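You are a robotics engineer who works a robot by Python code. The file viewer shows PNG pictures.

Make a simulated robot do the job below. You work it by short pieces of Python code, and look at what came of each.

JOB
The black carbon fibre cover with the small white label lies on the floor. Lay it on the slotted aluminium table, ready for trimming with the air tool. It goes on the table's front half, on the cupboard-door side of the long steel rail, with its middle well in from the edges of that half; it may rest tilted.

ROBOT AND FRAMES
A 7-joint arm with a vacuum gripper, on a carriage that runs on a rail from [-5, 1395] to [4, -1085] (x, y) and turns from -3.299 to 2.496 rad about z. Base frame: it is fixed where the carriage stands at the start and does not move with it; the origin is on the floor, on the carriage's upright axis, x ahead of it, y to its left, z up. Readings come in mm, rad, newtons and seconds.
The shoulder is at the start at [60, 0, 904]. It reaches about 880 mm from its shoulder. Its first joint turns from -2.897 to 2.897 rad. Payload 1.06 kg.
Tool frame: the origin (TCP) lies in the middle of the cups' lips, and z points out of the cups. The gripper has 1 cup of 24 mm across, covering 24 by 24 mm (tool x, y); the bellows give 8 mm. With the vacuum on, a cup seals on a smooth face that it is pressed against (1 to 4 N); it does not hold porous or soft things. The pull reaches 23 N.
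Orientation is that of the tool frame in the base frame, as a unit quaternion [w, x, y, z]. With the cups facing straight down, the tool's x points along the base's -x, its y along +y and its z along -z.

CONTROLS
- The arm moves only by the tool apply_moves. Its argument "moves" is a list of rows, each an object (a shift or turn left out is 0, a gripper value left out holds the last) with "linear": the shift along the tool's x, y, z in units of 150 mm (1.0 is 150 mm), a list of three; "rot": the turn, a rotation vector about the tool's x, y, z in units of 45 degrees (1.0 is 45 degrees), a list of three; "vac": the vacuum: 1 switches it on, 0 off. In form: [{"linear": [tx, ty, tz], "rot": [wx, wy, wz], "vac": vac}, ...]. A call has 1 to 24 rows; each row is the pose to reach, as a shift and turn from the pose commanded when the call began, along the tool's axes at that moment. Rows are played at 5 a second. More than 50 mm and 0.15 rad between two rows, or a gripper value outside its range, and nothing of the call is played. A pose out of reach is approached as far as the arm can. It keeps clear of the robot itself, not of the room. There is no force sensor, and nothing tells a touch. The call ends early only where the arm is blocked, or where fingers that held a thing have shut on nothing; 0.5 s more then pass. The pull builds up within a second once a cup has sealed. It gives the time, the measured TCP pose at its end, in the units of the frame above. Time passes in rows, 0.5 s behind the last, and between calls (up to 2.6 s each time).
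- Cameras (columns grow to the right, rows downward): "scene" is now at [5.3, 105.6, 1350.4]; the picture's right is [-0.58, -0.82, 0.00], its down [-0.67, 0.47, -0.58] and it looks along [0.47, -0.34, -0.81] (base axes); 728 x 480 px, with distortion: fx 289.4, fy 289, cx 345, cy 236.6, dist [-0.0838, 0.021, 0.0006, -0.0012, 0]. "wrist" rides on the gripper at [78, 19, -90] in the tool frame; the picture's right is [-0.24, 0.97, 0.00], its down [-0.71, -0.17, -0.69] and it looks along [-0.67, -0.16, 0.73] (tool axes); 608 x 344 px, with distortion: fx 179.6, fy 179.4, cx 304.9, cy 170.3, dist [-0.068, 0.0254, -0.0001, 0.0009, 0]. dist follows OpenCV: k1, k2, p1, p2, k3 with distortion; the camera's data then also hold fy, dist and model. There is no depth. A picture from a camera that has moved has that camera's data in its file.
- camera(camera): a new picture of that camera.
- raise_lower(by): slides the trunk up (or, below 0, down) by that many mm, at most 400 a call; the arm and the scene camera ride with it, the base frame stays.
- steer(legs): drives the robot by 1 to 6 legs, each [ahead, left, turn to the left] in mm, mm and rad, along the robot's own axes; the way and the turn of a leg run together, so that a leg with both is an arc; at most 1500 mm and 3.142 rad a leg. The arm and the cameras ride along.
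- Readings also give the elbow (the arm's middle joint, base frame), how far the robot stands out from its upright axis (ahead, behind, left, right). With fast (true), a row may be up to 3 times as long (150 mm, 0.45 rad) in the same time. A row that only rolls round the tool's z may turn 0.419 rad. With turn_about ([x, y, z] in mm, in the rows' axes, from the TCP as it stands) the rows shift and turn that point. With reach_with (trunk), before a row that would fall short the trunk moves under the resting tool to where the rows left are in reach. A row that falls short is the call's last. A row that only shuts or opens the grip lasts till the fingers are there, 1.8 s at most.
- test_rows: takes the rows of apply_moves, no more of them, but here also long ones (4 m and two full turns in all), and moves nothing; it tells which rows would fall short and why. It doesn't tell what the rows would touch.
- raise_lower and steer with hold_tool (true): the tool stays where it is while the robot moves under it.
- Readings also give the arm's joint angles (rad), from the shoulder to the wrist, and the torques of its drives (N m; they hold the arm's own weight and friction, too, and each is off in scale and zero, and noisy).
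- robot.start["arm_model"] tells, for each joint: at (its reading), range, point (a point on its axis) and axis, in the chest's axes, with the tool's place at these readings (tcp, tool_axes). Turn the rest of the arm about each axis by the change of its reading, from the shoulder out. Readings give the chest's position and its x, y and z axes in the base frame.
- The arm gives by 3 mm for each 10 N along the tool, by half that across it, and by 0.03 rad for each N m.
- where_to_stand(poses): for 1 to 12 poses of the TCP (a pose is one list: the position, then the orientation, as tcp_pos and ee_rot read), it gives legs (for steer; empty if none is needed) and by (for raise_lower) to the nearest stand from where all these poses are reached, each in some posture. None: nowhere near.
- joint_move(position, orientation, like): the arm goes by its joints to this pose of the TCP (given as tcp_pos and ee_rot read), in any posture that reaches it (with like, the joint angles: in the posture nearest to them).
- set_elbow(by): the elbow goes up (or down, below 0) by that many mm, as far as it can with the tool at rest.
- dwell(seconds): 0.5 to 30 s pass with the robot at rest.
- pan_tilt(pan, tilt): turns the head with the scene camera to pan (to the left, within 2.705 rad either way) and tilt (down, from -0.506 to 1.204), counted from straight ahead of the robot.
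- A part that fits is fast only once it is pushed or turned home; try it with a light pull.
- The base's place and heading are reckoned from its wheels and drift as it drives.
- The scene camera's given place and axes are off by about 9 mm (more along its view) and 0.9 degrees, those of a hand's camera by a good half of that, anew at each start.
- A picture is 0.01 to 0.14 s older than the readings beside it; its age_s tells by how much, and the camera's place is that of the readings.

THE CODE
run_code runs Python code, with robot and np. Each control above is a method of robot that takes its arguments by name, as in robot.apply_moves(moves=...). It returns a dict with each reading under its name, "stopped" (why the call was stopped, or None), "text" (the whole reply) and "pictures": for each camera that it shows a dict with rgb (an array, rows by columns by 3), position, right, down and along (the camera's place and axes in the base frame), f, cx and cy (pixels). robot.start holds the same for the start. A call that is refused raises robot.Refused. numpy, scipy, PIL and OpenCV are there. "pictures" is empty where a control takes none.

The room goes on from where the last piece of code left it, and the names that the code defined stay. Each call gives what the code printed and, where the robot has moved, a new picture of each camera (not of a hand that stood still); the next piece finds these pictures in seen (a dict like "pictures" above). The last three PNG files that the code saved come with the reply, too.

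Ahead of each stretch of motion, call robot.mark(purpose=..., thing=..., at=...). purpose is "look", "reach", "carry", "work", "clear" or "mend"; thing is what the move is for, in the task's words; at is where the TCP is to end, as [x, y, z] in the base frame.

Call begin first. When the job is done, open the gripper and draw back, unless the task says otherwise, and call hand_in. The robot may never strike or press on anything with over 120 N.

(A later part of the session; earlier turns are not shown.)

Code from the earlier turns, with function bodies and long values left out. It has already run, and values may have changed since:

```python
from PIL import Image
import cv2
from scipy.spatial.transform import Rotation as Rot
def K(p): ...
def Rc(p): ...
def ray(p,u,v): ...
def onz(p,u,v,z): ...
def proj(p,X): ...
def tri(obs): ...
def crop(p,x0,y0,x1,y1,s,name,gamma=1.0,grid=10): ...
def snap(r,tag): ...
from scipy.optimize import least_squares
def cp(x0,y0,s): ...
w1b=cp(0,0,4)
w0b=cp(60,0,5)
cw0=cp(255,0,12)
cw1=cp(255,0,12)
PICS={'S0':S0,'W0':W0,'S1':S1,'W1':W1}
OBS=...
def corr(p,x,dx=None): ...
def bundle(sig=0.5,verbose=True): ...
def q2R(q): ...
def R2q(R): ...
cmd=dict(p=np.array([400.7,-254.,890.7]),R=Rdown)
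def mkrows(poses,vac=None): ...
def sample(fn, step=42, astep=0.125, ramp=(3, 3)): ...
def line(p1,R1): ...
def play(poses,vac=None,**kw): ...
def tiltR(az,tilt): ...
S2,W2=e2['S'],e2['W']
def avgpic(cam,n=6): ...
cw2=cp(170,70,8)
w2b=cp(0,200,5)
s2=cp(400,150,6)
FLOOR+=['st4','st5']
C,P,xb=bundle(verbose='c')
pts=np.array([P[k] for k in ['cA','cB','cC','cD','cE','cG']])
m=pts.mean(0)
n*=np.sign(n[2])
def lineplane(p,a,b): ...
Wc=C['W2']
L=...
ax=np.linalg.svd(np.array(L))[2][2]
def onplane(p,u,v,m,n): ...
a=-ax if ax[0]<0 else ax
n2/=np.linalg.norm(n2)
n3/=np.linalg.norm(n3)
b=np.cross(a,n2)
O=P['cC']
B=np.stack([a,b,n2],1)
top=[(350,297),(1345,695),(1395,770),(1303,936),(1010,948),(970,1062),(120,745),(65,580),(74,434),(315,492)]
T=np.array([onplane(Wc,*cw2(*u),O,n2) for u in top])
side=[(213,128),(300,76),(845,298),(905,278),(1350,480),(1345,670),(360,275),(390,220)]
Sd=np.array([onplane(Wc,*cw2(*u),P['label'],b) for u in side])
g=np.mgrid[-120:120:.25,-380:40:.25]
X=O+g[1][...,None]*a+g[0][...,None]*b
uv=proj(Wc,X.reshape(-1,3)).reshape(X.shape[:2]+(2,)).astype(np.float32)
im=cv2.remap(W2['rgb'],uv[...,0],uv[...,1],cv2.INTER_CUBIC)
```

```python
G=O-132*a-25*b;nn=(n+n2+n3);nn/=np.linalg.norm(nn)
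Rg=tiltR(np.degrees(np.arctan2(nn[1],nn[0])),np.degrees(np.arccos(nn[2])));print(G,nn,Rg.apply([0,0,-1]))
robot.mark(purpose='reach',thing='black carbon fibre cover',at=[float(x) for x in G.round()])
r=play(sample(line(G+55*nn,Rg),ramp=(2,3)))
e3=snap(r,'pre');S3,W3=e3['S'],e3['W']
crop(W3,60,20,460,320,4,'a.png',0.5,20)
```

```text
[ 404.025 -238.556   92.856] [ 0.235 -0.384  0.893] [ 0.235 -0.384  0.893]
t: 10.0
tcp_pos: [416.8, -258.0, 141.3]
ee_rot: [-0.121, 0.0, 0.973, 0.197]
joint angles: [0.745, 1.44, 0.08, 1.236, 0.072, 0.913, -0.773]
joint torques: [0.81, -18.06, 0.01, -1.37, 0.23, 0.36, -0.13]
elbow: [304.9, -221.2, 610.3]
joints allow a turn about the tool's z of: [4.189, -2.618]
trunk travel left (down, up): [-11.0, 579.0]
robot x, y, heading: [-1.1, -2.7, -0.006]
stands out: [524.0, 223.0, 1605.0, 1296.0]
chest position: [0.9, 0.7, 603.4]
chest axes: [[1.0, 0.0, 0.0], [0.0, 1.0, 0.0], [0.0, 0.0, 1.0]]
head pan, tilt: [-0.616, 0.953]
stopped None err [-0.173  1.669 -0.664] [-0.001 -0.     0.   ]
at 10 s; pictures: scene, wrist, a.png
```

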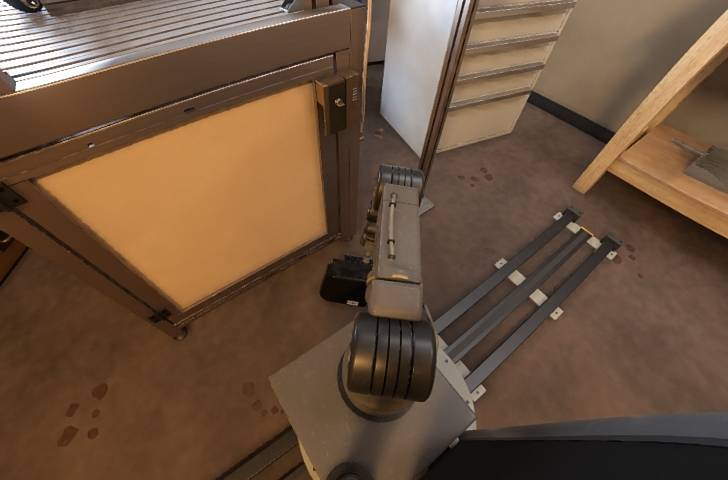

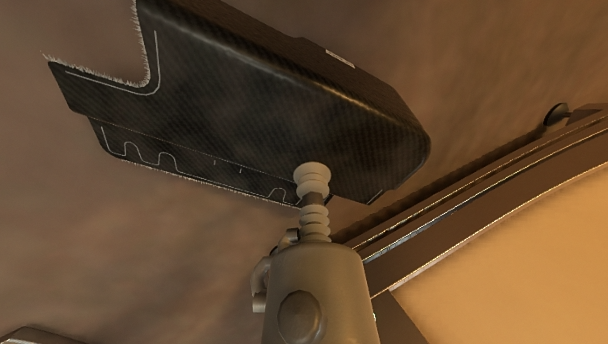

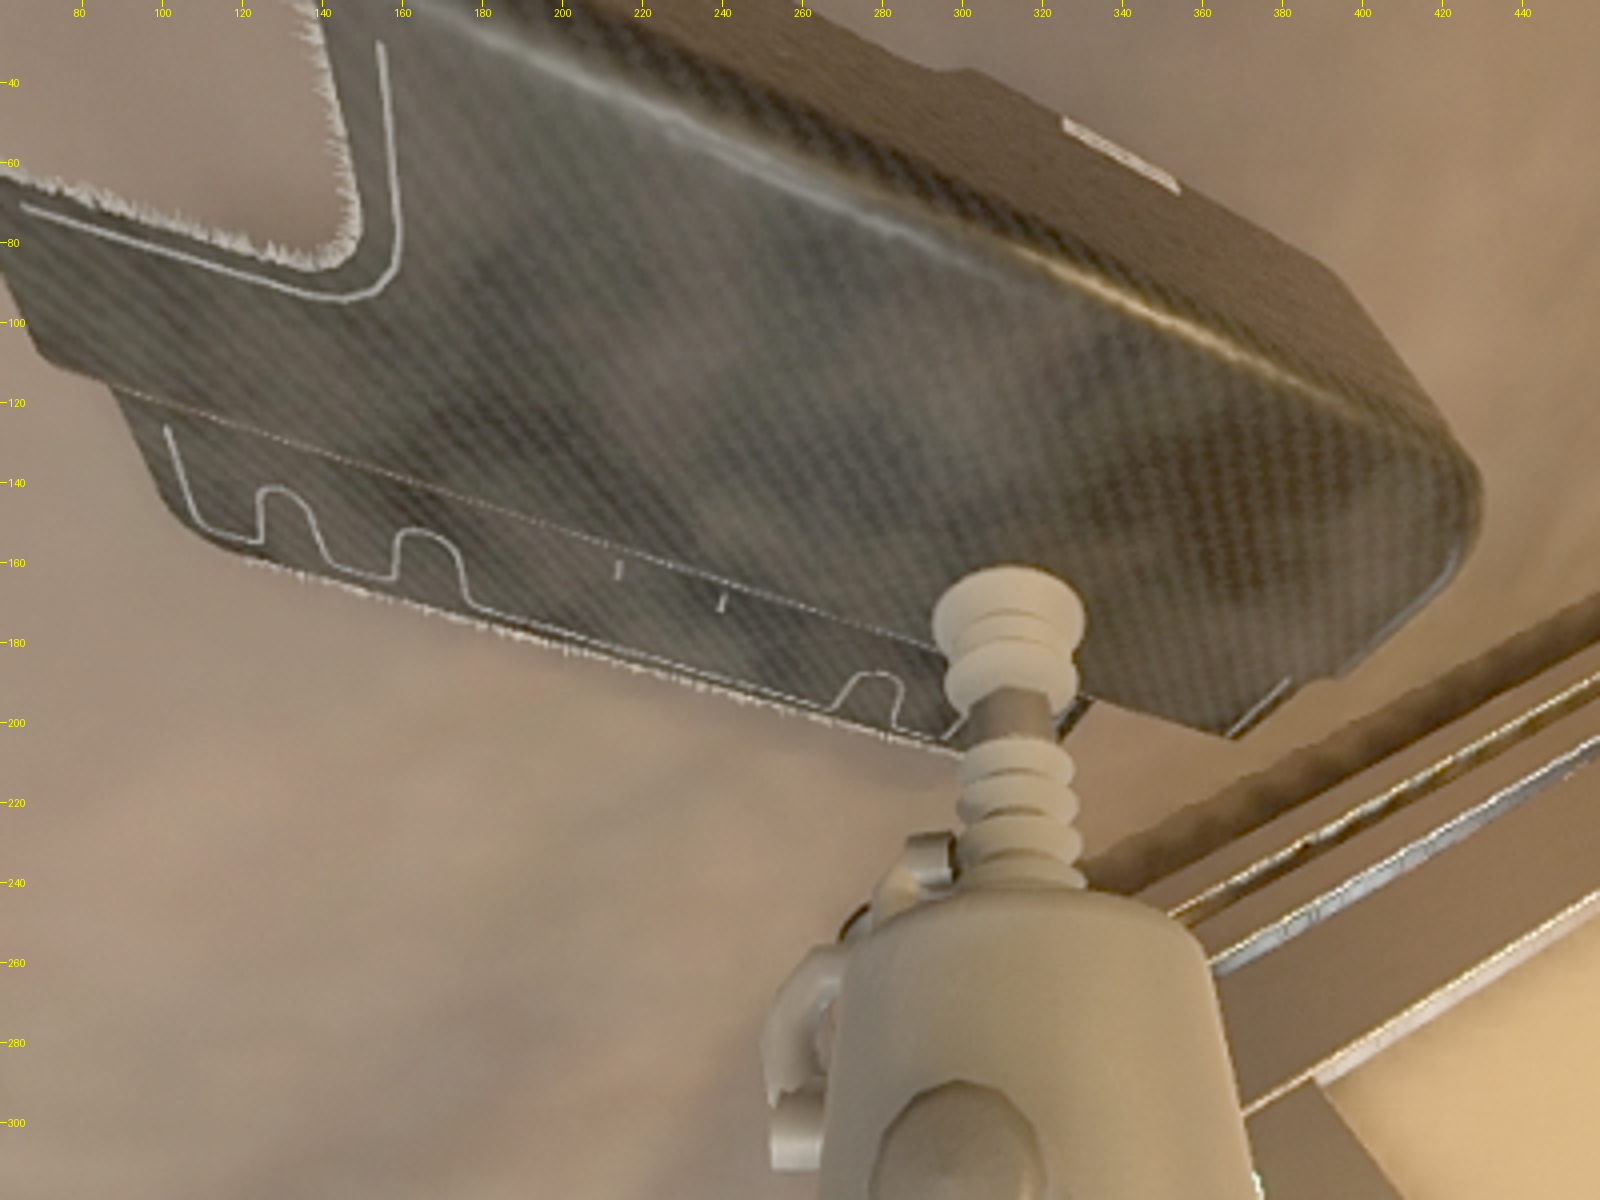

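```python
cw3=cp(60,20,4)
PICS['W3']=W3
OBS['cB'].update(W3=cw3(1236,741));OBS['cC'].update(W3=cw3(1338,679));OBS['label'].update(W3=cw3(1121,155));OBS['cF'].update(W3=cw3(968,68))
OBS['cE'].update(W3=cw3(41,360))
OBS['ct1']={'W2':cw2(508,785),'W3':cw3(619,570)}
OBS['ct2']={'W2':cw2(612,823),'W3':cw3(722,603)}
OBS['cu1']={'W2':cw2(195,689),'W3':cw3(276,489)}
OBS['cu2']={'W2':cw2(322,737),'W3':cw3(418,530)}
OBS['cu3']={'W2':cw2(778,912),'W3':cw3(878,673)}
OBS['cl1']={'W2':cw2(376,358),'W3':cw3(380,42)}
OBS['cl2']={'W2':cw2(340,520),'W3':cw3(378,290)}
OBS['cl3']={'W2':cw2(121,627),'W3':cw3(167,427)}
C,P,xb=bundle(verbose='c')
for k in P:
    if k[0]=='c' or k=='label': print(k,(P[k]-O)@B)
from scipy.ndimage import gaussian_filter as gf
def rect(p,img,m,nv,g):
    aa=a-nv*(a@nv);aa/=np.linalg.norm(aa);bb=np.cross(aa,nv)
    X=m+g[1][...,None]*aa+g[0][...,None]*bb
    uv=proj(p,X.reshape(-1,3)).reshape(X.shape[:2]+(2,))
    from scipy.ndimage import map_coordinates
    return map_coordinates(img,[uv[...,1],uv[...,0]],order=3)
g=np.mgrid[-20:58:1.,-125:70:1.]
I2=np.log(W2['rgb'].mean(2)+5);I3=np.log(W3['rgb'].mean(2)+5)
def cupmask():
    m=np.ones((344,608));m[156:,287:336]=0;return m
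def f(x):
    nv=nn+x[1]*a+x[2]*b;nv/=np.linalg.norm(nv);m=G+x[0]*nn
    o=[]
    for k,I in(('W2',I2),('W3',I3)):
        A=rect(C[k],I,m,nv,g)*M;A=gf(A,1.2)/(gf(M,1.2)+1e-6)-gf(A,15)/(gf(M,15)+1e-6);o.append(A*M)
    return (o[0]-o[1]).ravel()
M=((rect(C['W2'],cupmask(),G,nn,g)>.9)&(rect(C['W3'],cupmask(),G,nn,g)>.9)).astype(float)
for d0 in(-4,0,4):
    so=least_squares(f,[d0,0,0],x_scale=[1,.01,.01],diff_step=None);nv=nn+so.x[1]*a+so.x[2]*b;print(so.x,so.cost,nv/np.linalg.norm(nv))
```

```text
scene [-6.767 -1.817  4.795  0.004 -0.008 -0.003] wrist [-4.703 -5.043  0.554  0.006  0.004  0.002] sd [1.036 1.01  2.421 0.002 0.003 0.003]
cA [ 531.1 -244.3   52.1] sd [2.8 1.8 5.5] {'S0': 0.2, 'W0': 0.3, 'S1': 0.2, 'W1': 0.4, 'W2': 0.5}
cB [ 523.2 -184.9   87.1] sd [2.2 1.7 2.7] {'S0': 0.3, 'W0': 0.6, 'S1': 0.4, 'W1': 0.1, 'W3': 0.1}
cC [ 509.  -152.4   97. ] sd [1.9 1.7 2.6] {'S0': 0.3, 'W0': 0.5, 'S1': 0.4, 'W1': 0.4, 'W2': 0.5, 'W3': 0.3}
cR [ 442.8 -133.3  116.5] sd [2.3 1.9 5.5] {'S0': 0.4, 'W0': 0.2, 'S1': 0.2, 'W1': 0.3}
cD [ 299.1 -392.2   50.2] sd [2.  3.1 8.4] {'W0': 0.2, 'W1': 0.2, 'W2': 0.2}
cE [ 328.1 -416.1   32.5] sd [1.9 2.5 4.3] {'W1': 0.4, 'W2': 0.3, 'W3': 0.2}
cF [ 319.4 -189.1    6.6] sd [1.7 1.8 4.3] {'W0': 0.2, 'W1': 0.3, 'W2': 0.4, 'W3': 0.2}
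cG [ 328.3 -346.    55. ] sd [ 1.9  3.2 12.5] {'W0': 0.6, 'W1': 0.1, 'W2': 0.3}
ct1 [ 415.  -336.7   30.4] sd [ 4.2  4.2 15.5] {'W2': 0.4, 'W3': 0.2}
ct2 [ 430.9 -312.9   44.6] sd [ 3.8  2.2 10.3] {'W2': 0.2, 'W3': 0.1}
cu1 [ 365.4 -407.6   12.9] sd [1.9 4.2 7.9] {'W2': 0.2, 'W3': 0.1}
cu2 [ 386.4 -378.8   24.2] sd [ 2.2  4.7 10.8] {'W2': 0.2, 'W3': 0.1}
cu3 [ 468.8 -280.4   50.1] sd [3.4 1.5 6.1] {'W2': 0.1, 'W3': 0.0}
cl1 [ 305.7 -315.1   79.8] sd [2.1 1.6 5. ] {'W2': 0.2, 'W3': 0.1}
cl2 [ 336.1 -341.3   64. ] sd [1.9 2.8 8.1] {'W2': 0.3, 'W3': 0.1}
cl3 [ 344.4 -417.2   14.7] sd [1.9 3.7 6.5] {'W2': 0.4, 'W3': 0.2}
cA [-61.027  88.129   0.007]
cB [-16.107  35.541   5.018]
cC [ 0.765  3.737 -3.041]
cR [-24.295 -62.789 -11.024]
label [-111.929  -73.696 -107.682]
cD [-321.329   -0.919   -3.82 ]
cE [-323.363   40.5     -2.232]
cF [-161.855  -72.708 -117.861]
cG [-267.082   -6.213  -10.377]
ct1 [-208.232   62.623  -12.797]
ct2 [-177.989   55.165   -5.609]
cu1 [-296.013   71.857  -12.995]
cu2 [-259.223   66.803   -8.993]
cu3 [-128.38    63.041   -3.811]
cl1 [-254.64   -49.913   -6.904]
cl2 [-257.198   -7.181   -2.317]
cl3 [-316.416   60.969  -13.133]
[-1.419 -0.036 -0.03 ] 10.194038721306235 [ 0.19  -0.395  0.899]
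[-1.315 -0.025 -0.041] 10.384004839517742 [ 0.189 -0.38   0.905]
[-1.315 -0.025 -0.041] 10.384004854936407 [ 0.189 -0.38   0.905]
at 10 s; pictures: none, as the robot has not moved
```

```python
ng=np.array([0.215,-0.387,0.897]);ng/=np.linalg.norm(ng)
Rg=tiltR(np.degrees(np.arctan2(ng[1],ng[0])),np.degrees(np.arccos(ng[2])))
Gp=G-5*ng
robot.mark(purpose='reach',thing='black carbon fibre cover',at=[float(x) for x in Gp.round()])
fn=line(Gp,Rg)
poses=[fn(u) for u in (.25,.55,.78,.92,1)]
rows=mkrows(poses)
for rw in rows[2:]: rw['vac']=1
r=robot.apply_moves(moves=rows);cmd['p'],cmd['R']=poses[-1];print(r['text'],r['stopped'],np.array(r['tcp_pos'])-cmd['p'])
e4=snap(r,'touch');S4,W4=e4['S'],e4['W']
crop(W4,230,110,400,260,6,'a.png',0.5,20)
```

```text
t: 11.4
tcp_pos: [404.1, -236.6, 90.4]
ee_rot: [-0.109, -0.001, 0.974, 0.197]
joint angles: [0.747, 1.545, 0.093, 1.215, 0.077, 0.815, -0.791]
joint torques: [-2.04, -0.15, -0.34, 7.2, 0.02, 0.08, 0.0]
elbow: [306.2, -220.6, 575.0]
joints allow a turn about the tool's z of: [4.189, -2.618]
trunk travel left (down, up): [-11.0, 579.0]
robot x, y, heading: [-1.1, -2.7, -0.006]
stands out: [507.0, 223.0, 1605.0, 1296.0]
chest position: [0.7, 0.8, 603.6]
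chest axes: [[1.0, 0.0, 0.0004], [0.0, 1.0, -0.0002], [-0.0004, 0.0002, 1.0]]
head pan, tilt: [-0.616, 0.953] None [1.15  0.022 2.028]
at 11 s; pictures: scene, wrist, a.png
```

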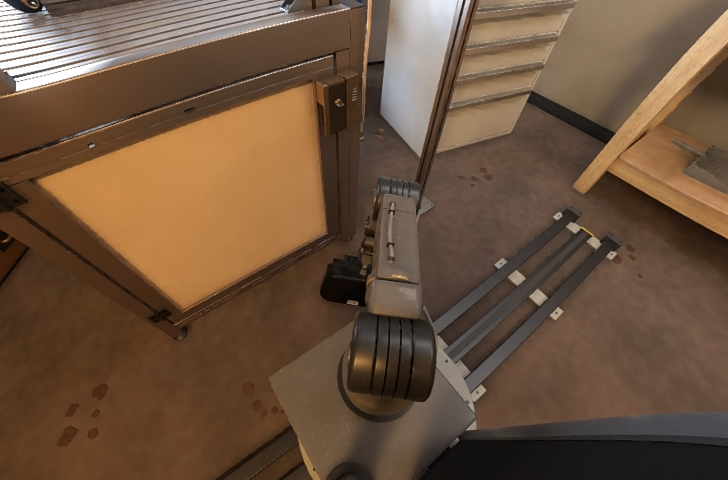

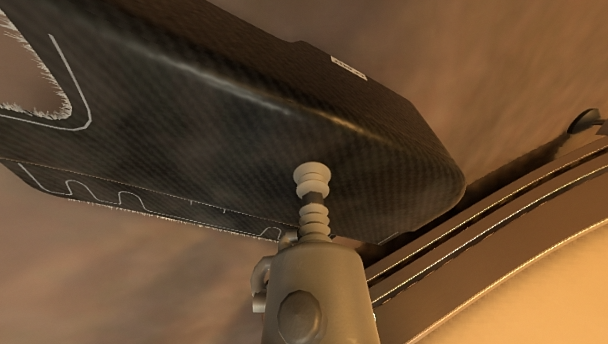

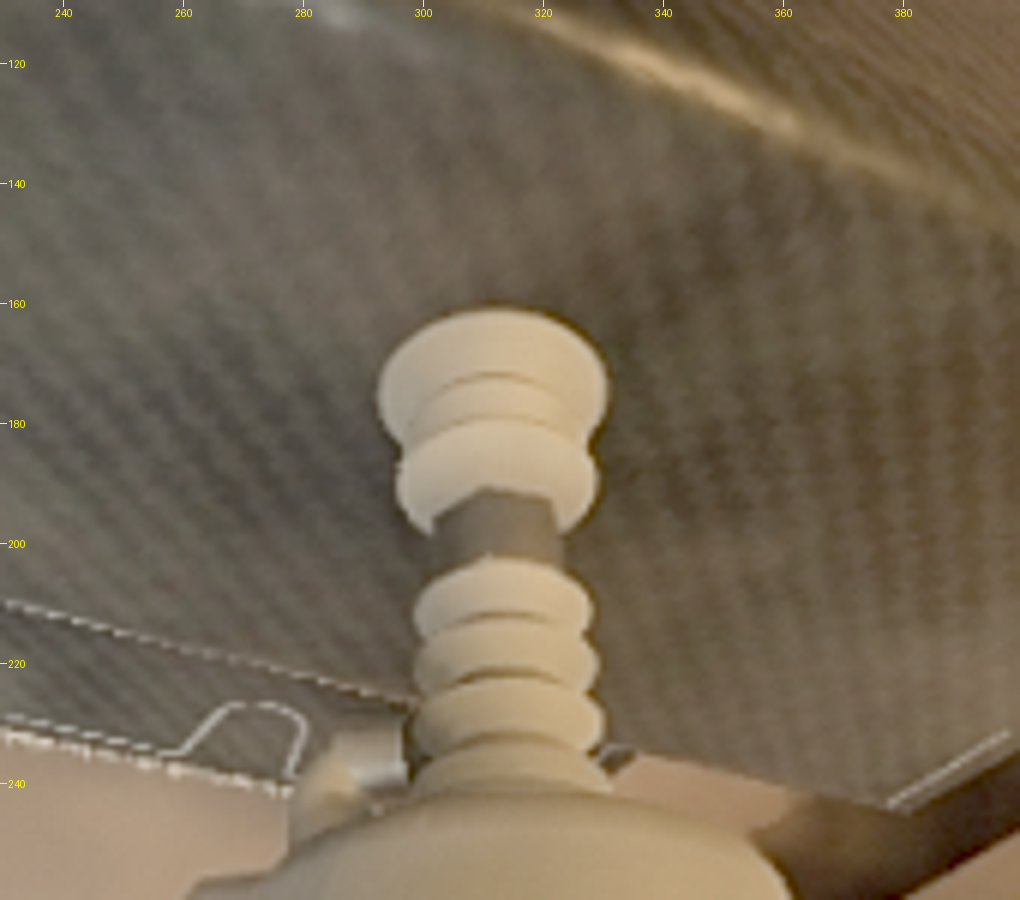

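```python
grip=dict(p=np.array(r['tcp_pos']),R=q2R(r['ee_rot']))
robot.mark(purpose='carry',thing='black carbon fibre cover',at=[795,0,955])
p0=cmd['p'].copy();p1=np.array([378,-215,230.])
def bez(*P):
    P=[np.array(x,float) for x in P]
    def f(u):
        Q=P
        while len(Q)>1: Q=[x*(1-u)+y*u for x,y in zip(Q,Q[1:])]
        return Q[0]
    return f
bz=bez(p0,p0+[3,-5,60],p1)
poses=[(bz(u),Rg) for u in (.03,.08,.18,.35,.56,.77,.93,1)]
r=play(poses)
e5=snap(r,'lift');S5,W5=e5['S'],e5['W']
```

```text
t: 13.4
tcp_pos: [376.9, -215.9, 230.0]
ee_rot: [-0.11, -0.001, 0.974, 0.198]
joint angles: [0.775, 1.1, 0.11, 1.705, 0.084, 0.771, -0.778]
joint torques: [-1.27, -5.55, 0.67, 5.27, 0.25, 0.68, -0.12]
elbow: [285.9, -214.2, 722.5]
joints allow a turn about the tool's z of: [4.538, -2.967]
trunk travel left (down, up): [-11.0, 579.0]
robot x, y, heading: [-1.1, -2.7, -0.006]
stands out: [480.0, 223.0, 1605.0, 1296.0]
chest position: [0.9, 0.7, 603.4]
chest axes: [[1.0, 0.0, -0.0001], [0.0, 1.0, 0.0001], [0.0001, -0.0001, 1.0]]
head pan, tilt: [-0.616, 0.953]
stopped None err [-1.1 -0.9  0. ] [-0.001 -0.001  0.002]
at 13 s; pictures: scene, wrist
```

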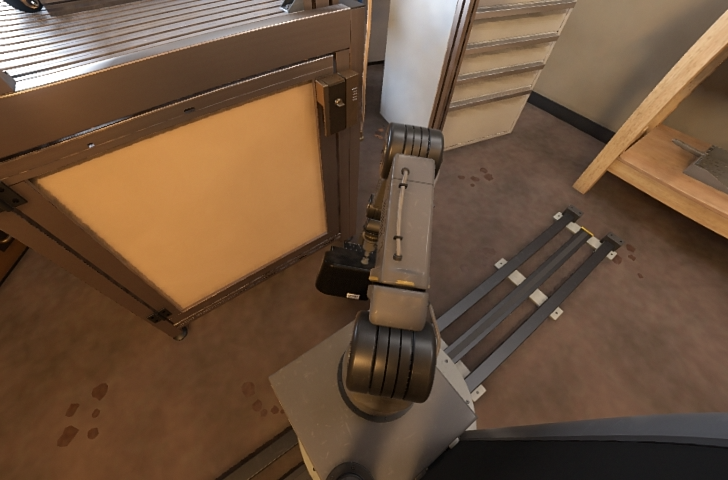

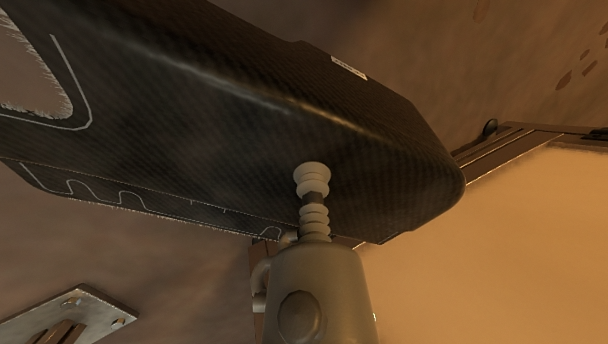

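```python
robot.mark(purpose='carry',thing='black carbon fibre cover',at=[780,-10,960])
r=robot.raise_lower(by=400);print(r['text'],r['stopped'])
cmd['p']=cmd['p']+[0,0,400]
e6=snap(r,'raised');S6,W6=e6['S'],e6['W']
def dens(Q): return np.concatenate([np.linspace(x,y,10) for x,y in zip(Q,np.roll(Q,-1,0))])
End=O+np.array([[0,-70,0],[0,0,0],[0,0,-115],[0,-70,-115]])@B.T
cov=np.concatenate([dens(T),dens(Sd),dens(End)]);cov[:,2]=np.maximum(cov[:,2],0)
covT=grip['R'].inv().apply(cov-grip['p'])
boxes=dict(table=([598,-358,0],[1420,447,872]),lock=([545,-325,635],[600,-210,745]),disc=([610,-320,860],[760,-170,915]),hose=([570,-420,480],[640,-340,2000]),block=([598,270,860],[640,450,910]),beam=([540,330,820],[600,1200,940]),rail=([965,-330,860],[1000,300,905]),air=([880,190,860],[1100,300,1000]))
def clear(poses):
    out={}
    for k,(lo,hi) in boxes.items():
        out[k]=min(float(np.linalg.norm(np.maximum(np.maximum(np.array(lo)-X,X-np.array(hi)),0),axis=1).min().round()) for X in [p+R.apply(covT) for p,R in poses])
    return out
turn=np.radians(-139.5);Rp=Rot.from_rotvec([0,0,turn])*Rg
H=np.array([780,-10,1010.])
bz=bez(cmd['p'],[365,-190,900],[340,-110,1130],[640,-30,1100],H)
us=np.linspace(0,1,401);sl=np.r_[0,np.cumsum(np.linalg.norm(np.diff([bz(u) for u in us],axis=0),axis=1))];print(sl[-1])
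fn=lambda t:(bz(np.interp(t*sl[-1],sl,us)),Rot.from_rotvec([0,0,turn*t])*Rg)
posesC=sample(fn,step=42,astep=.118);print(len(posesC),clear(posesC))
for p,R in posesC: print(p,clear([(p,R)]))
X=np.array([780,-10,961])+Rp.apply(covT);print(X.min(0),X.max(0),clear([(np.array([780,-10,961]),Rp)]))
print(robot.test_rows(moves=mkrows(posesC))['text'])
print(robot.test_rows(moves=mkrows(posesC[1:]+[(np.array([780,-10,950]),Rp)]))['text'])
```

```text
t: 18.6
tcp_pos: [377.8, -215.4, 628.1]
ee_rot: [-0.11, -0.001, 0.974, 0.198]
joint angles: [0.773, 1.103, 0.11, 1.702, 0.086, 0.771, -0.778]
joint torques: [-1.47, -5.52, 0.88, 5.28, 0.23, 0.61, -0.08]
elbow: [286.0, -214.8, 1118.2]
trunk travel left (down, up): [-411.0, 179.0]
robot x, y, heading: [-1.1, -2.7, -0.006]
stands out: [480.0, 223.0, 1605.0, 1296.0]
chest position: [-0.3, -1.0, 1002.8]
chest axes: [[1.0, 0.0, 0.0], [0.0, 1.0, 0.0], [0.0, 0.0, 1.0]]
head pan, tilt: [-0.616, 0.953] None
796.3785616866562
24 {'table': 42.0, 'lock': 44.0, 'disc': 34.0, 'hose': 119.0, 'block': 120.0, 'beam': 185.0, 'rail': 92.0, 'air': 34.0}
[ 377.485 -213.989  640.558] {'table': 93.0, 'lock': 53.0, 'disc': 247.0, 'hose': 125.0, 'block': 437.0, 'beam': 458.0, 'rail': 525.0, 'air': 553.0}
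[ 376.436 -211.766  661.652] {'table': 96.0, 'lock': 44.0, 'disc': 227.0, 'hose': 124.0, 'block': 428.0, 'beam': 449.0, 'rail': 513.0, 'air': 545.0}
[ 374.924 -207.927  693.238] {'table': 100.0, 'lock': 47.0, 'disc': 197.0, 'hose': 122.0, 'block': 416.0, 'beam': 435.0, 'rail': 498.0, 'air': 533.0}
[ 373.49  -202.667  729.999] {'table': 101.0, 'lock': 53.0, 'disc': 165.0, 'hose': 119.0, 'block': 400.0, 'beam': 419.0, 'rail': 483.0, 'air': 520.0}
[ 372.731 -196.528  766.643] {'table': 97.0, 'lock': 60.0, 'disc': 137.0, 'hose': 119.0, 'block': 382.0, 'beam': 407.0, 'rail': 471.0, 'air': 505.0}
[ 373.027 -189.458  803.125] {'table': 94.0, 'lock': 69.0, 'disc': 115.0, 'hose': 121.0, 'block': 367.0, 'beam': 399.0, 'rail': 463.0, 'air': 486.0}
[ 374.825 -181.382  839.352] {'table': 87.0, 'lock': 87.0, 'disc': 103.0, 'hose': 124.0, 'block': 356.0, 'beam': 396.0, 'rail': 457.0, 'air': 468.0}
[ 378.67  -172.214  875.153] {'table': 77.0, 'lock': 95.0, 'disc': 96.0, 'hose': 128.0, 'block': 351.0, 'beam': 398.0, 'rail': 449.0, 'air': 452.0}
[ 385.223 -161.86   910.225] {'table': 66.0, 'lock': 108.0, 'disc': 86.0, 'hose': 133.0, 'block': 349.0, 'beam': 399.0, 'rail': 435.0, 'air': 439.0}
[ 395.271 -150.253  944.047] {'table': 52.0, 'lock': 130.0, 'disc': 73.0, 'hose': 137.0, 'block': 348.0, 'beam': 399.0, 'rail': 418.0, 'air': 427.0}
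[ 409.644 -137.41   975.782] {'table': 42.0, 'lock': 156.0, 'disc': 58.0, 'hose': 139.0, 'block': 345.0, 'beam': 389.0, 'rail': 397.0, 'air': 413.0}
[ 428.996 -123.527 1004.249] {'table': 48.0, 'lock': 181.0, 'disc': 41.0, 'hose': 141.0, 'block': 332.0, 'beam': 369.0, 'rail': 374.0, 'air': 398.0}
[ 453.442 -109.044 1028.113] {'table': 66.0, 'lock': 203.0, 'disc': 34.0, 'hose': 141.0, 'block': 310.0, 'beam': 350.0, 'rail': 350.0, 'air': 382.0}
[ 482.329  -94.575 1046.367] {'table': 84.0, 'lock': 221.0, 'disc': 46.0, 'hose': 143.0, 'block': 290.0, 'beam': 311.0, 'rail': 325.0, 'air': 365.0}
[ 514.458  -80.694 1058.729] {'table': 97.0, 'lock': 236.0, 'disc': 57.0, 'hose': 146.0, 'block': 257.0, 'beam': 268.0, 'rail': 299.0, 'air': 346.0}
[ 548.583  -67.764 1065.582] {'table': 104.0, 'lock': 248.0, 'disc': 63.0, 'hose': 152.0, 'block': 212.0, 'beam': 232.0, 'rail': 273.0, 'air': 322.0}
[ 583.732  -55.937 1067.608] {'table': 106.0, 'lock': 258.0, 'disc': 65.0, 'hose': 163.0, 'block': 175.0, 'beam': 209.0, 'rail': 246.0, 'air': 288.0}
[ 619.242  -45.242 1065.486] {'table': 104.0, 'lock': 265.0, 'disc': 62.0, 'hose': 172.0, 'block': 152.0, 'beam': 194.0, 'rail': 220.0, 'air': 253.0}
[ 654.672  -35.657 1059.746] {'table': 98.0, 'lock': 271.0, 'disc': 56.0, 'hose': 181.0, 'block': 141.0, 'beam': 190.0, 'rail': 195.0, 'air': 218.0}
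[ 689.699  -27.161 1050.734] {'table': 89.0, 'lock': 275.0, 'disc': 48.0, 'hose': 193.0, 'block': 148.0, 'beam': 202.0, 'rail': 169.0, 'air': 168.0}
[ 724.023  -19.772 1038.59 ] {'table': 77.0, 'lock': 274.0, 'disc': 42.0, 'hose': 206.0, 'block': 140.0, 'beam': 187.0, 'rail': 145.0, 'air': 115.0}
[ 752.602  -14.382 1025.617] {'table': 64.0, 'lock': 271.0, 'disc': 44.0, 'hose': 218.0, 'block': 127.0, 'beam': 185.0, 'rail': 122.0, 'air': 71.0}
[ 771.034  -11.335 1015.527] {'table': 54.0, 'lock': 270.0, 'disc': 48.0, 'hose': 227.0, 'block': 122.0, 'beam': 187.0, 'rail': 102.0, 'air': 44.0}
[ 780.  -10. 1010.] {'table': 48.0, 'lock': 269.0, 'disc': 49.0, 'hose': 231.0, 'block': 120.0, 'beam': 189.0, 'rail': 92.0, 'air': 34.0}
[ 677.549 -156.     871.04 ] [ 876.406  175.305 1003.865] {'table': 0.0, 'lock': 229.0, 'disc': 33.0, 'hose': 231.0, 'block': 118.0, 'beam': 189.0, 'rail': 89.0, 'air': 34.0}
every row is in reach
every row is in reach
at 19 s; pictures: scene, wrist
```

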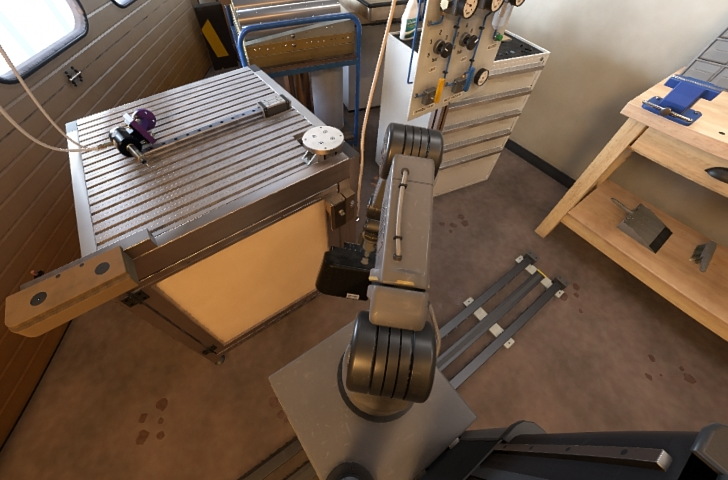

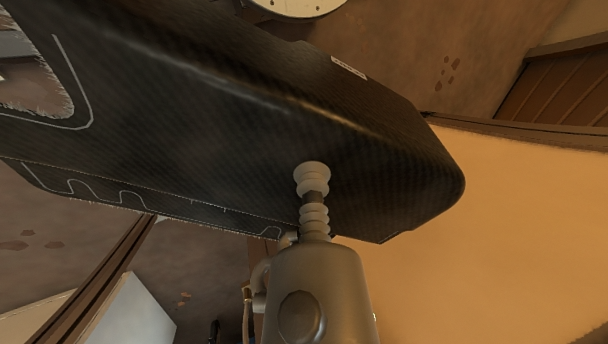

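```python
S6c=corr(S6,xb[:6])
crop(S6,255,270,495,480,5,'a.png',0.6,20)
for z in (850,820,790,760,730,700):
    print(z,[onz(S6c,u,v,z)[:2].round() for u,v in [(269,378),(352,321),(476,417),(440,357),(322,479)]])
ring=[(339,375),(343,397),(355,413),(378,421),(400,417),(414,405),(343,357)]
for z in (850,820,790,760,730,700):
    Q=np.array([onz(S6c,u,v,z)[:2] for u,v in ring]);so=least_squares(lambda x:np.linalg.norm(Q-x[:2],axis=1)-x[2],[60,0,80]);print(z,so.x)
```

```text
850 [array([176., 176.]), array([177., -21.]), array([-100.,  -99.]), array([  15., -120.]), array([-14., 176.])]
820 [array([184., 179.]), array([186., -27.]), array([-106., -109.]), array([  16., -132.]), array([-16., 180.])]
790 [array([192., 182.]), array([194., -34.]), array([-112., -119.]), array([  16., -143.]), array([-17., 183.])]
760 [array([200., 186.]), array([202., -40.]), array([-117., -130.]), array([  16., -155.]), array([-18., 186.])]
730 [array([208., 189.]), array([210., -47.]), array([-123., -140.]), array([  16., -166.]), array([-20., 190.])]
700 [array([217., 192.]), array([219., -53.]), array([-129., -151.]), array([  16., -178.]), array([-21., 193.])]
850 [58.69  -1.106 78.562]
820 [61.002 -6.617 82.51 ]
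790 [ 63.313 -12.127  86.457]
760 [ 65.625 -17.638  90.405]
730 [ 67.936 -23.148  94.352]
700 [ 70.248 -28.659  98.3  ]
at 19 s; pictures: a.png
```

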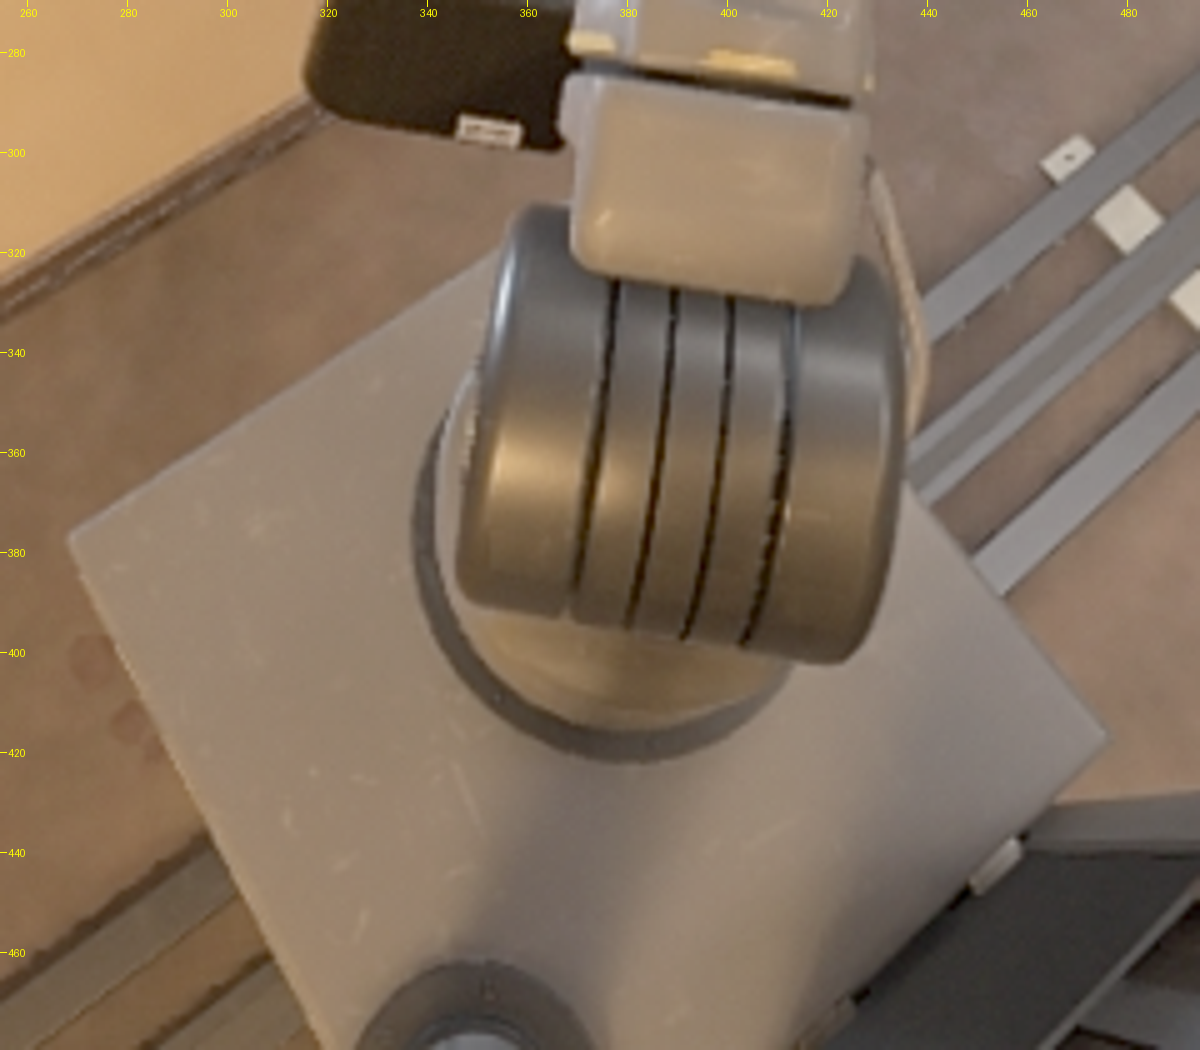

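```python
boxes['plate']=([-110,-135,650],[187,185,842]);boxes['shoulder']=([-30,-90,840],[150,90,1090])
print(clear(posesC))
H=np.array([782,-12,1015.])
def mk(x):
    bz=bez(cmd['p'],x[0:3],x[3:6],x[6:9],H)
    us=np.linspace(0,1,61);sl=np.r_[0,np.cumsum(np.linalg.norm(np.diff([bz(u) for u in us],axis=0),axis=1))]
    return (lambda t:(bz(np.interp(t*sl[-1],sl,us)),Rot.from_rotvec([0,0,turn*t])*Rg)),sl[-1]
for x in ([370,-215,950,345,-140,1170,650,-20,1130],[375,-215,1000,350,-120,1160,660,-15,1130],[380,-220,1000,350,-140,1180,660,-5,1130]):
    fn,Ln=mk(np.array(x,float));ps=sample(fn,step=44,astep=.118);print(Ln,len(ps),clear(ps))
```

```text
{'table': 42.0, 'lock': 44.0, 'disc': 34.0, 'hose': 119.0, 'block': 120.0, 'beam': 185.0, 'rail': 92.0, 'air': 34.0, 'plate': 7.0, 'shoulder': 60.0}
838.427287663874 24 {'table': 53.0, 'lock': 43.0, 'disc': 44.0, 'hose': 109.0, 'block': 124.0, 'beam': 188.0, 'rail': 91.0, 'air': 35.0, 'plate': 13.0, 'shoulder': 65.0}
843.4185005073263 24 {'table': 53.0, 'lock': 43.0, 'disc': 48.0, 'hose': 107.0, 'block': 124.0, 'beam': 188.0, 'rail': 91.0, 'air': 35.0, 'plate': 14.0, 'shoulder': 66.0}
852.8185393209045 24 {'table': 53.0, 'lock': 42.0, 'disc': 51.0, 'hose': 104.0, 'block': 124.0, 'beam': 186.0, 'rail': 91.0, 'air': 35.0, 'plate': 17.0, 'shoulder': 69.0}
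at 19 s; pictures: none, as the robot has not moved
```

```python
def prof(n,i0,up,dn):
    v=np.array([max(0,min(1,(i+1-i0)/(up+.5),(n-i)/(dn+.5))) for i in range(n)]);return np.cumsum(v)/v.sum()
fn,Ln=mk(np.array([372,-215,1000,350,-130,1170,660,-10,1130.]))
for i0 in (2,3,4):
    tp=prof(24,0,3,4);tr=prof(24,i0,3,2)
    ps=[(fn(x)[0],Rot.from_rotvec([0,0,turn*y])*Rg) for x,y in zip(tp,tr)]
    print(i0,np.diff(tp).max()*Ln,np.diff(tr).max()*turn,clear(ps))
    if i0==3: posesC=ps
print(robot.test_rows(moves=mkrows(posesC))['text'])
```

```text
2 40.56773331652169 -0.12226068971108071 {'table': 53.0, 'lock': 41.0, 'disc': 52.0, 'hose': 112.0, 'block': 124.0, 'beam': 188.0, 'rail': 91.0, 'air': 35.0, 'plate': 32.0, 'shoulder': 69.0}
3 40.56773331652169 -0.12872462345713478 {'table': 53.0, 'lock': 41.0, 'disc': 52.0, 'hose': 114.0, 'block': 124.0, 'beam': 188.0, 'rail': 91.0, 'air': 35.0, 'plate': 35.0, 'shoulder': 69.0}
4 40.56773331652169 -0.13591020849860158 {'table': 53.0, 'lock': 41.0, 'disc': 52.0, 'hose': 115.0, 'block': 124.0, 'beam': 189.0, 'rail': 91.0, 'air': 35.0, 'plate': 46.0, 'shoulder': 74.0}
every row is in reach
at 19 s; pictures: scene, wrist
```

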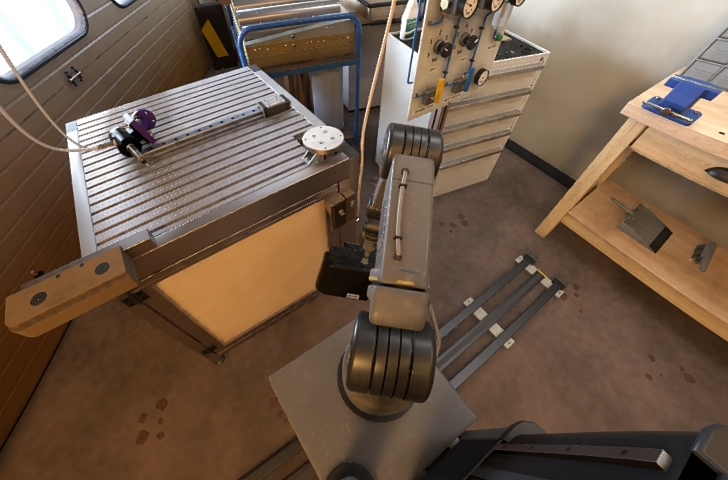

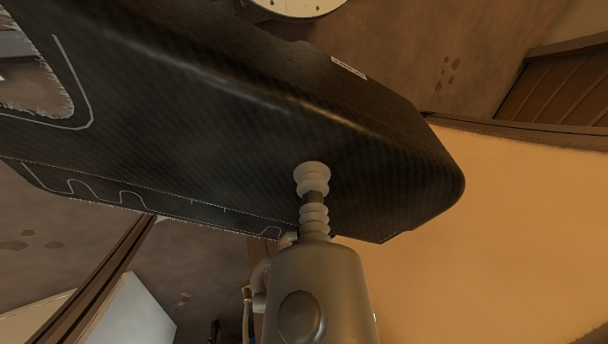

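```python
tp=prof(24,0,3,4);tr=prof(24,4,3,2)
posesC=[(fn(x)[0],Rot.from_rotvec([0,0,turn*y])*Rg) for x,y in zip(tp,tr)]
t=robot.test_rows(moves=mkrows(posesC))['text'];print(t)
assert 'every row' in t
robot.mark(purpose='carry',thing='black carbon fibre cover',at=[782,-12,960])
r=play(posesC)
e7=snap(r,'hover');S7,W7=e7['S'],e7['W']
crop(S7,40,40,400,290,4,'a.png',0.7,20)
crop(W7,0,0,608,344,2,'b.png',0.7,20)
```

```text
every row is in reach
t: 23.8
tcp_pos: [781.9, -12.1, 1013.8]
ee_rot: [0.147, 0.915, 0.335, 0.172]
joint angles: [-0.073, 0.96, -0.138, 0.637, -0.052, 1.122, 2.47]
joint torques: [2.97, -7.32, -2.04, 1.75, -0.01, -0.59, -0.14]
elbow: [354.2, 14.7, 1162.0]
joints allow a turn about the tool's z of: [0.524, -5.585]
trunk travel left (down, up): [-411.0, 179.0]
robot x, y, heading: [-1.1, -2.7, -0.006]
stands out: [830.0, 223.0, 1605.0, 1296.0]
chest position: [-0.0, -1.0, 1002.3]
chest axes: [[1.0, 0.0, -0.0004], [0.0, 1.0, 0.0], [0.0004, 0.0, 1.0]]
head pan, tilt: [-0.616, 0.953]
stopped None err [-0.1 -0.1 -1.2] [ 0.003  0.001 -0.004]
at 24 s; pictures: scene, wrist, a.png, b.png
```

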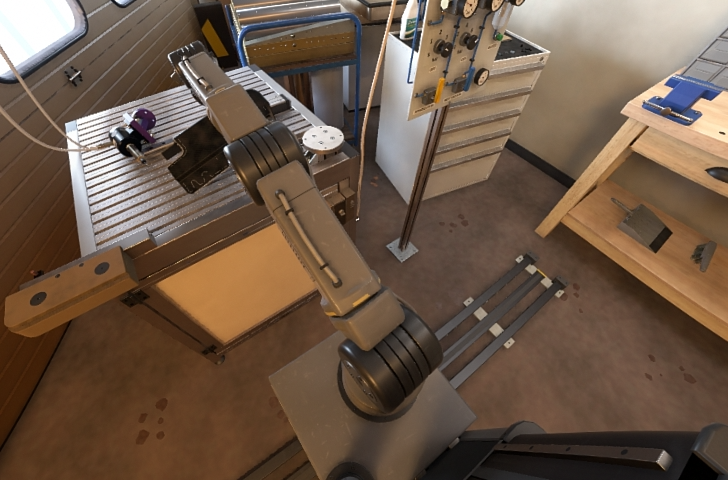

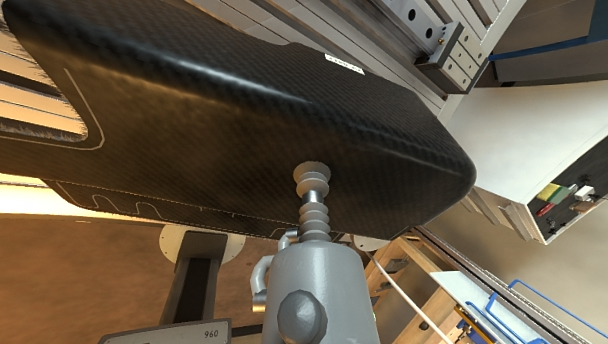

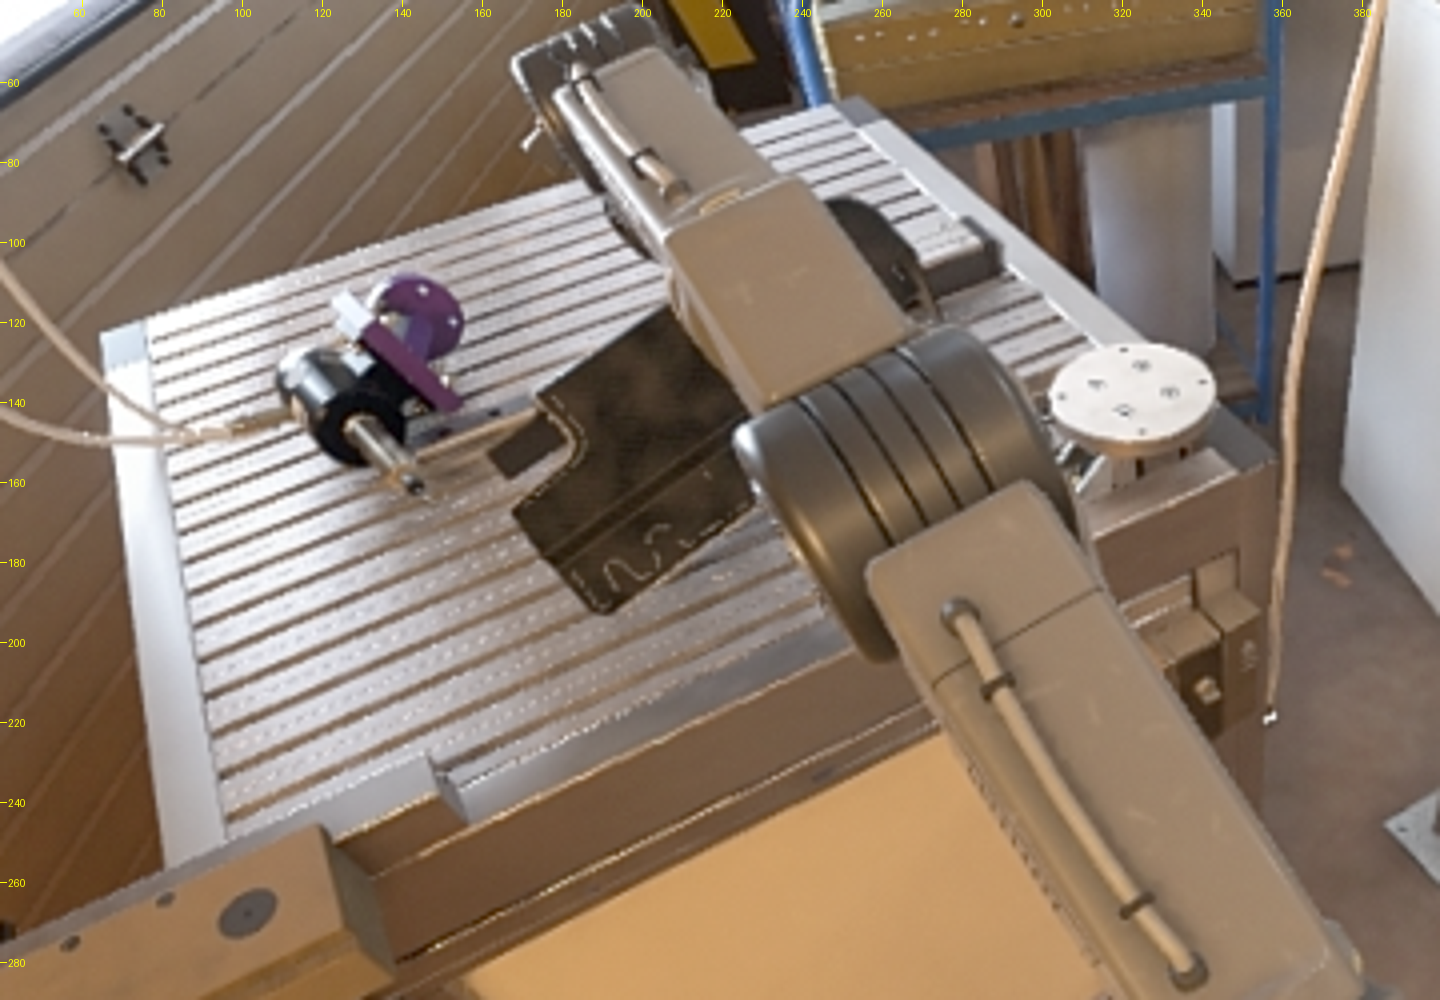

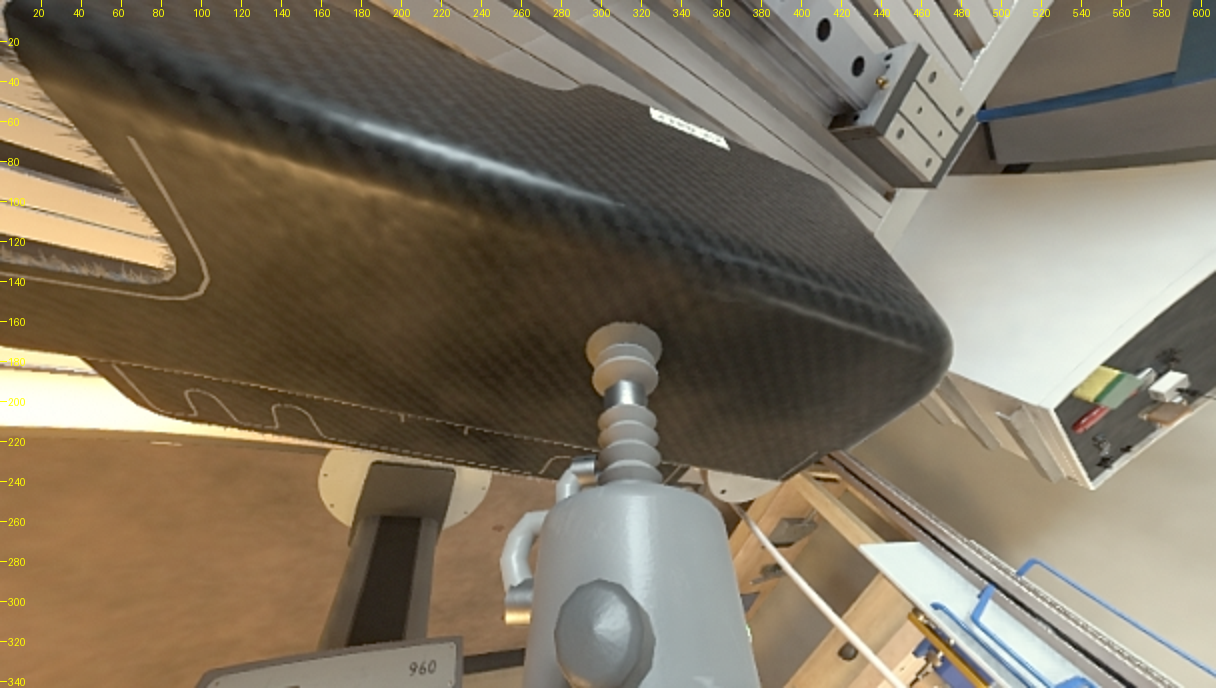

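```python
crop(W4,0,10,300,260,5,'a.png',0.5,20)
crop(W7,0,10,300,260,5,'b.png',0.5,20)
crop(W7,270,0,520,270,5,'c.png',0.6,20)
```

```text
at 24 s; pictures: a.png, b.png, c.png
```

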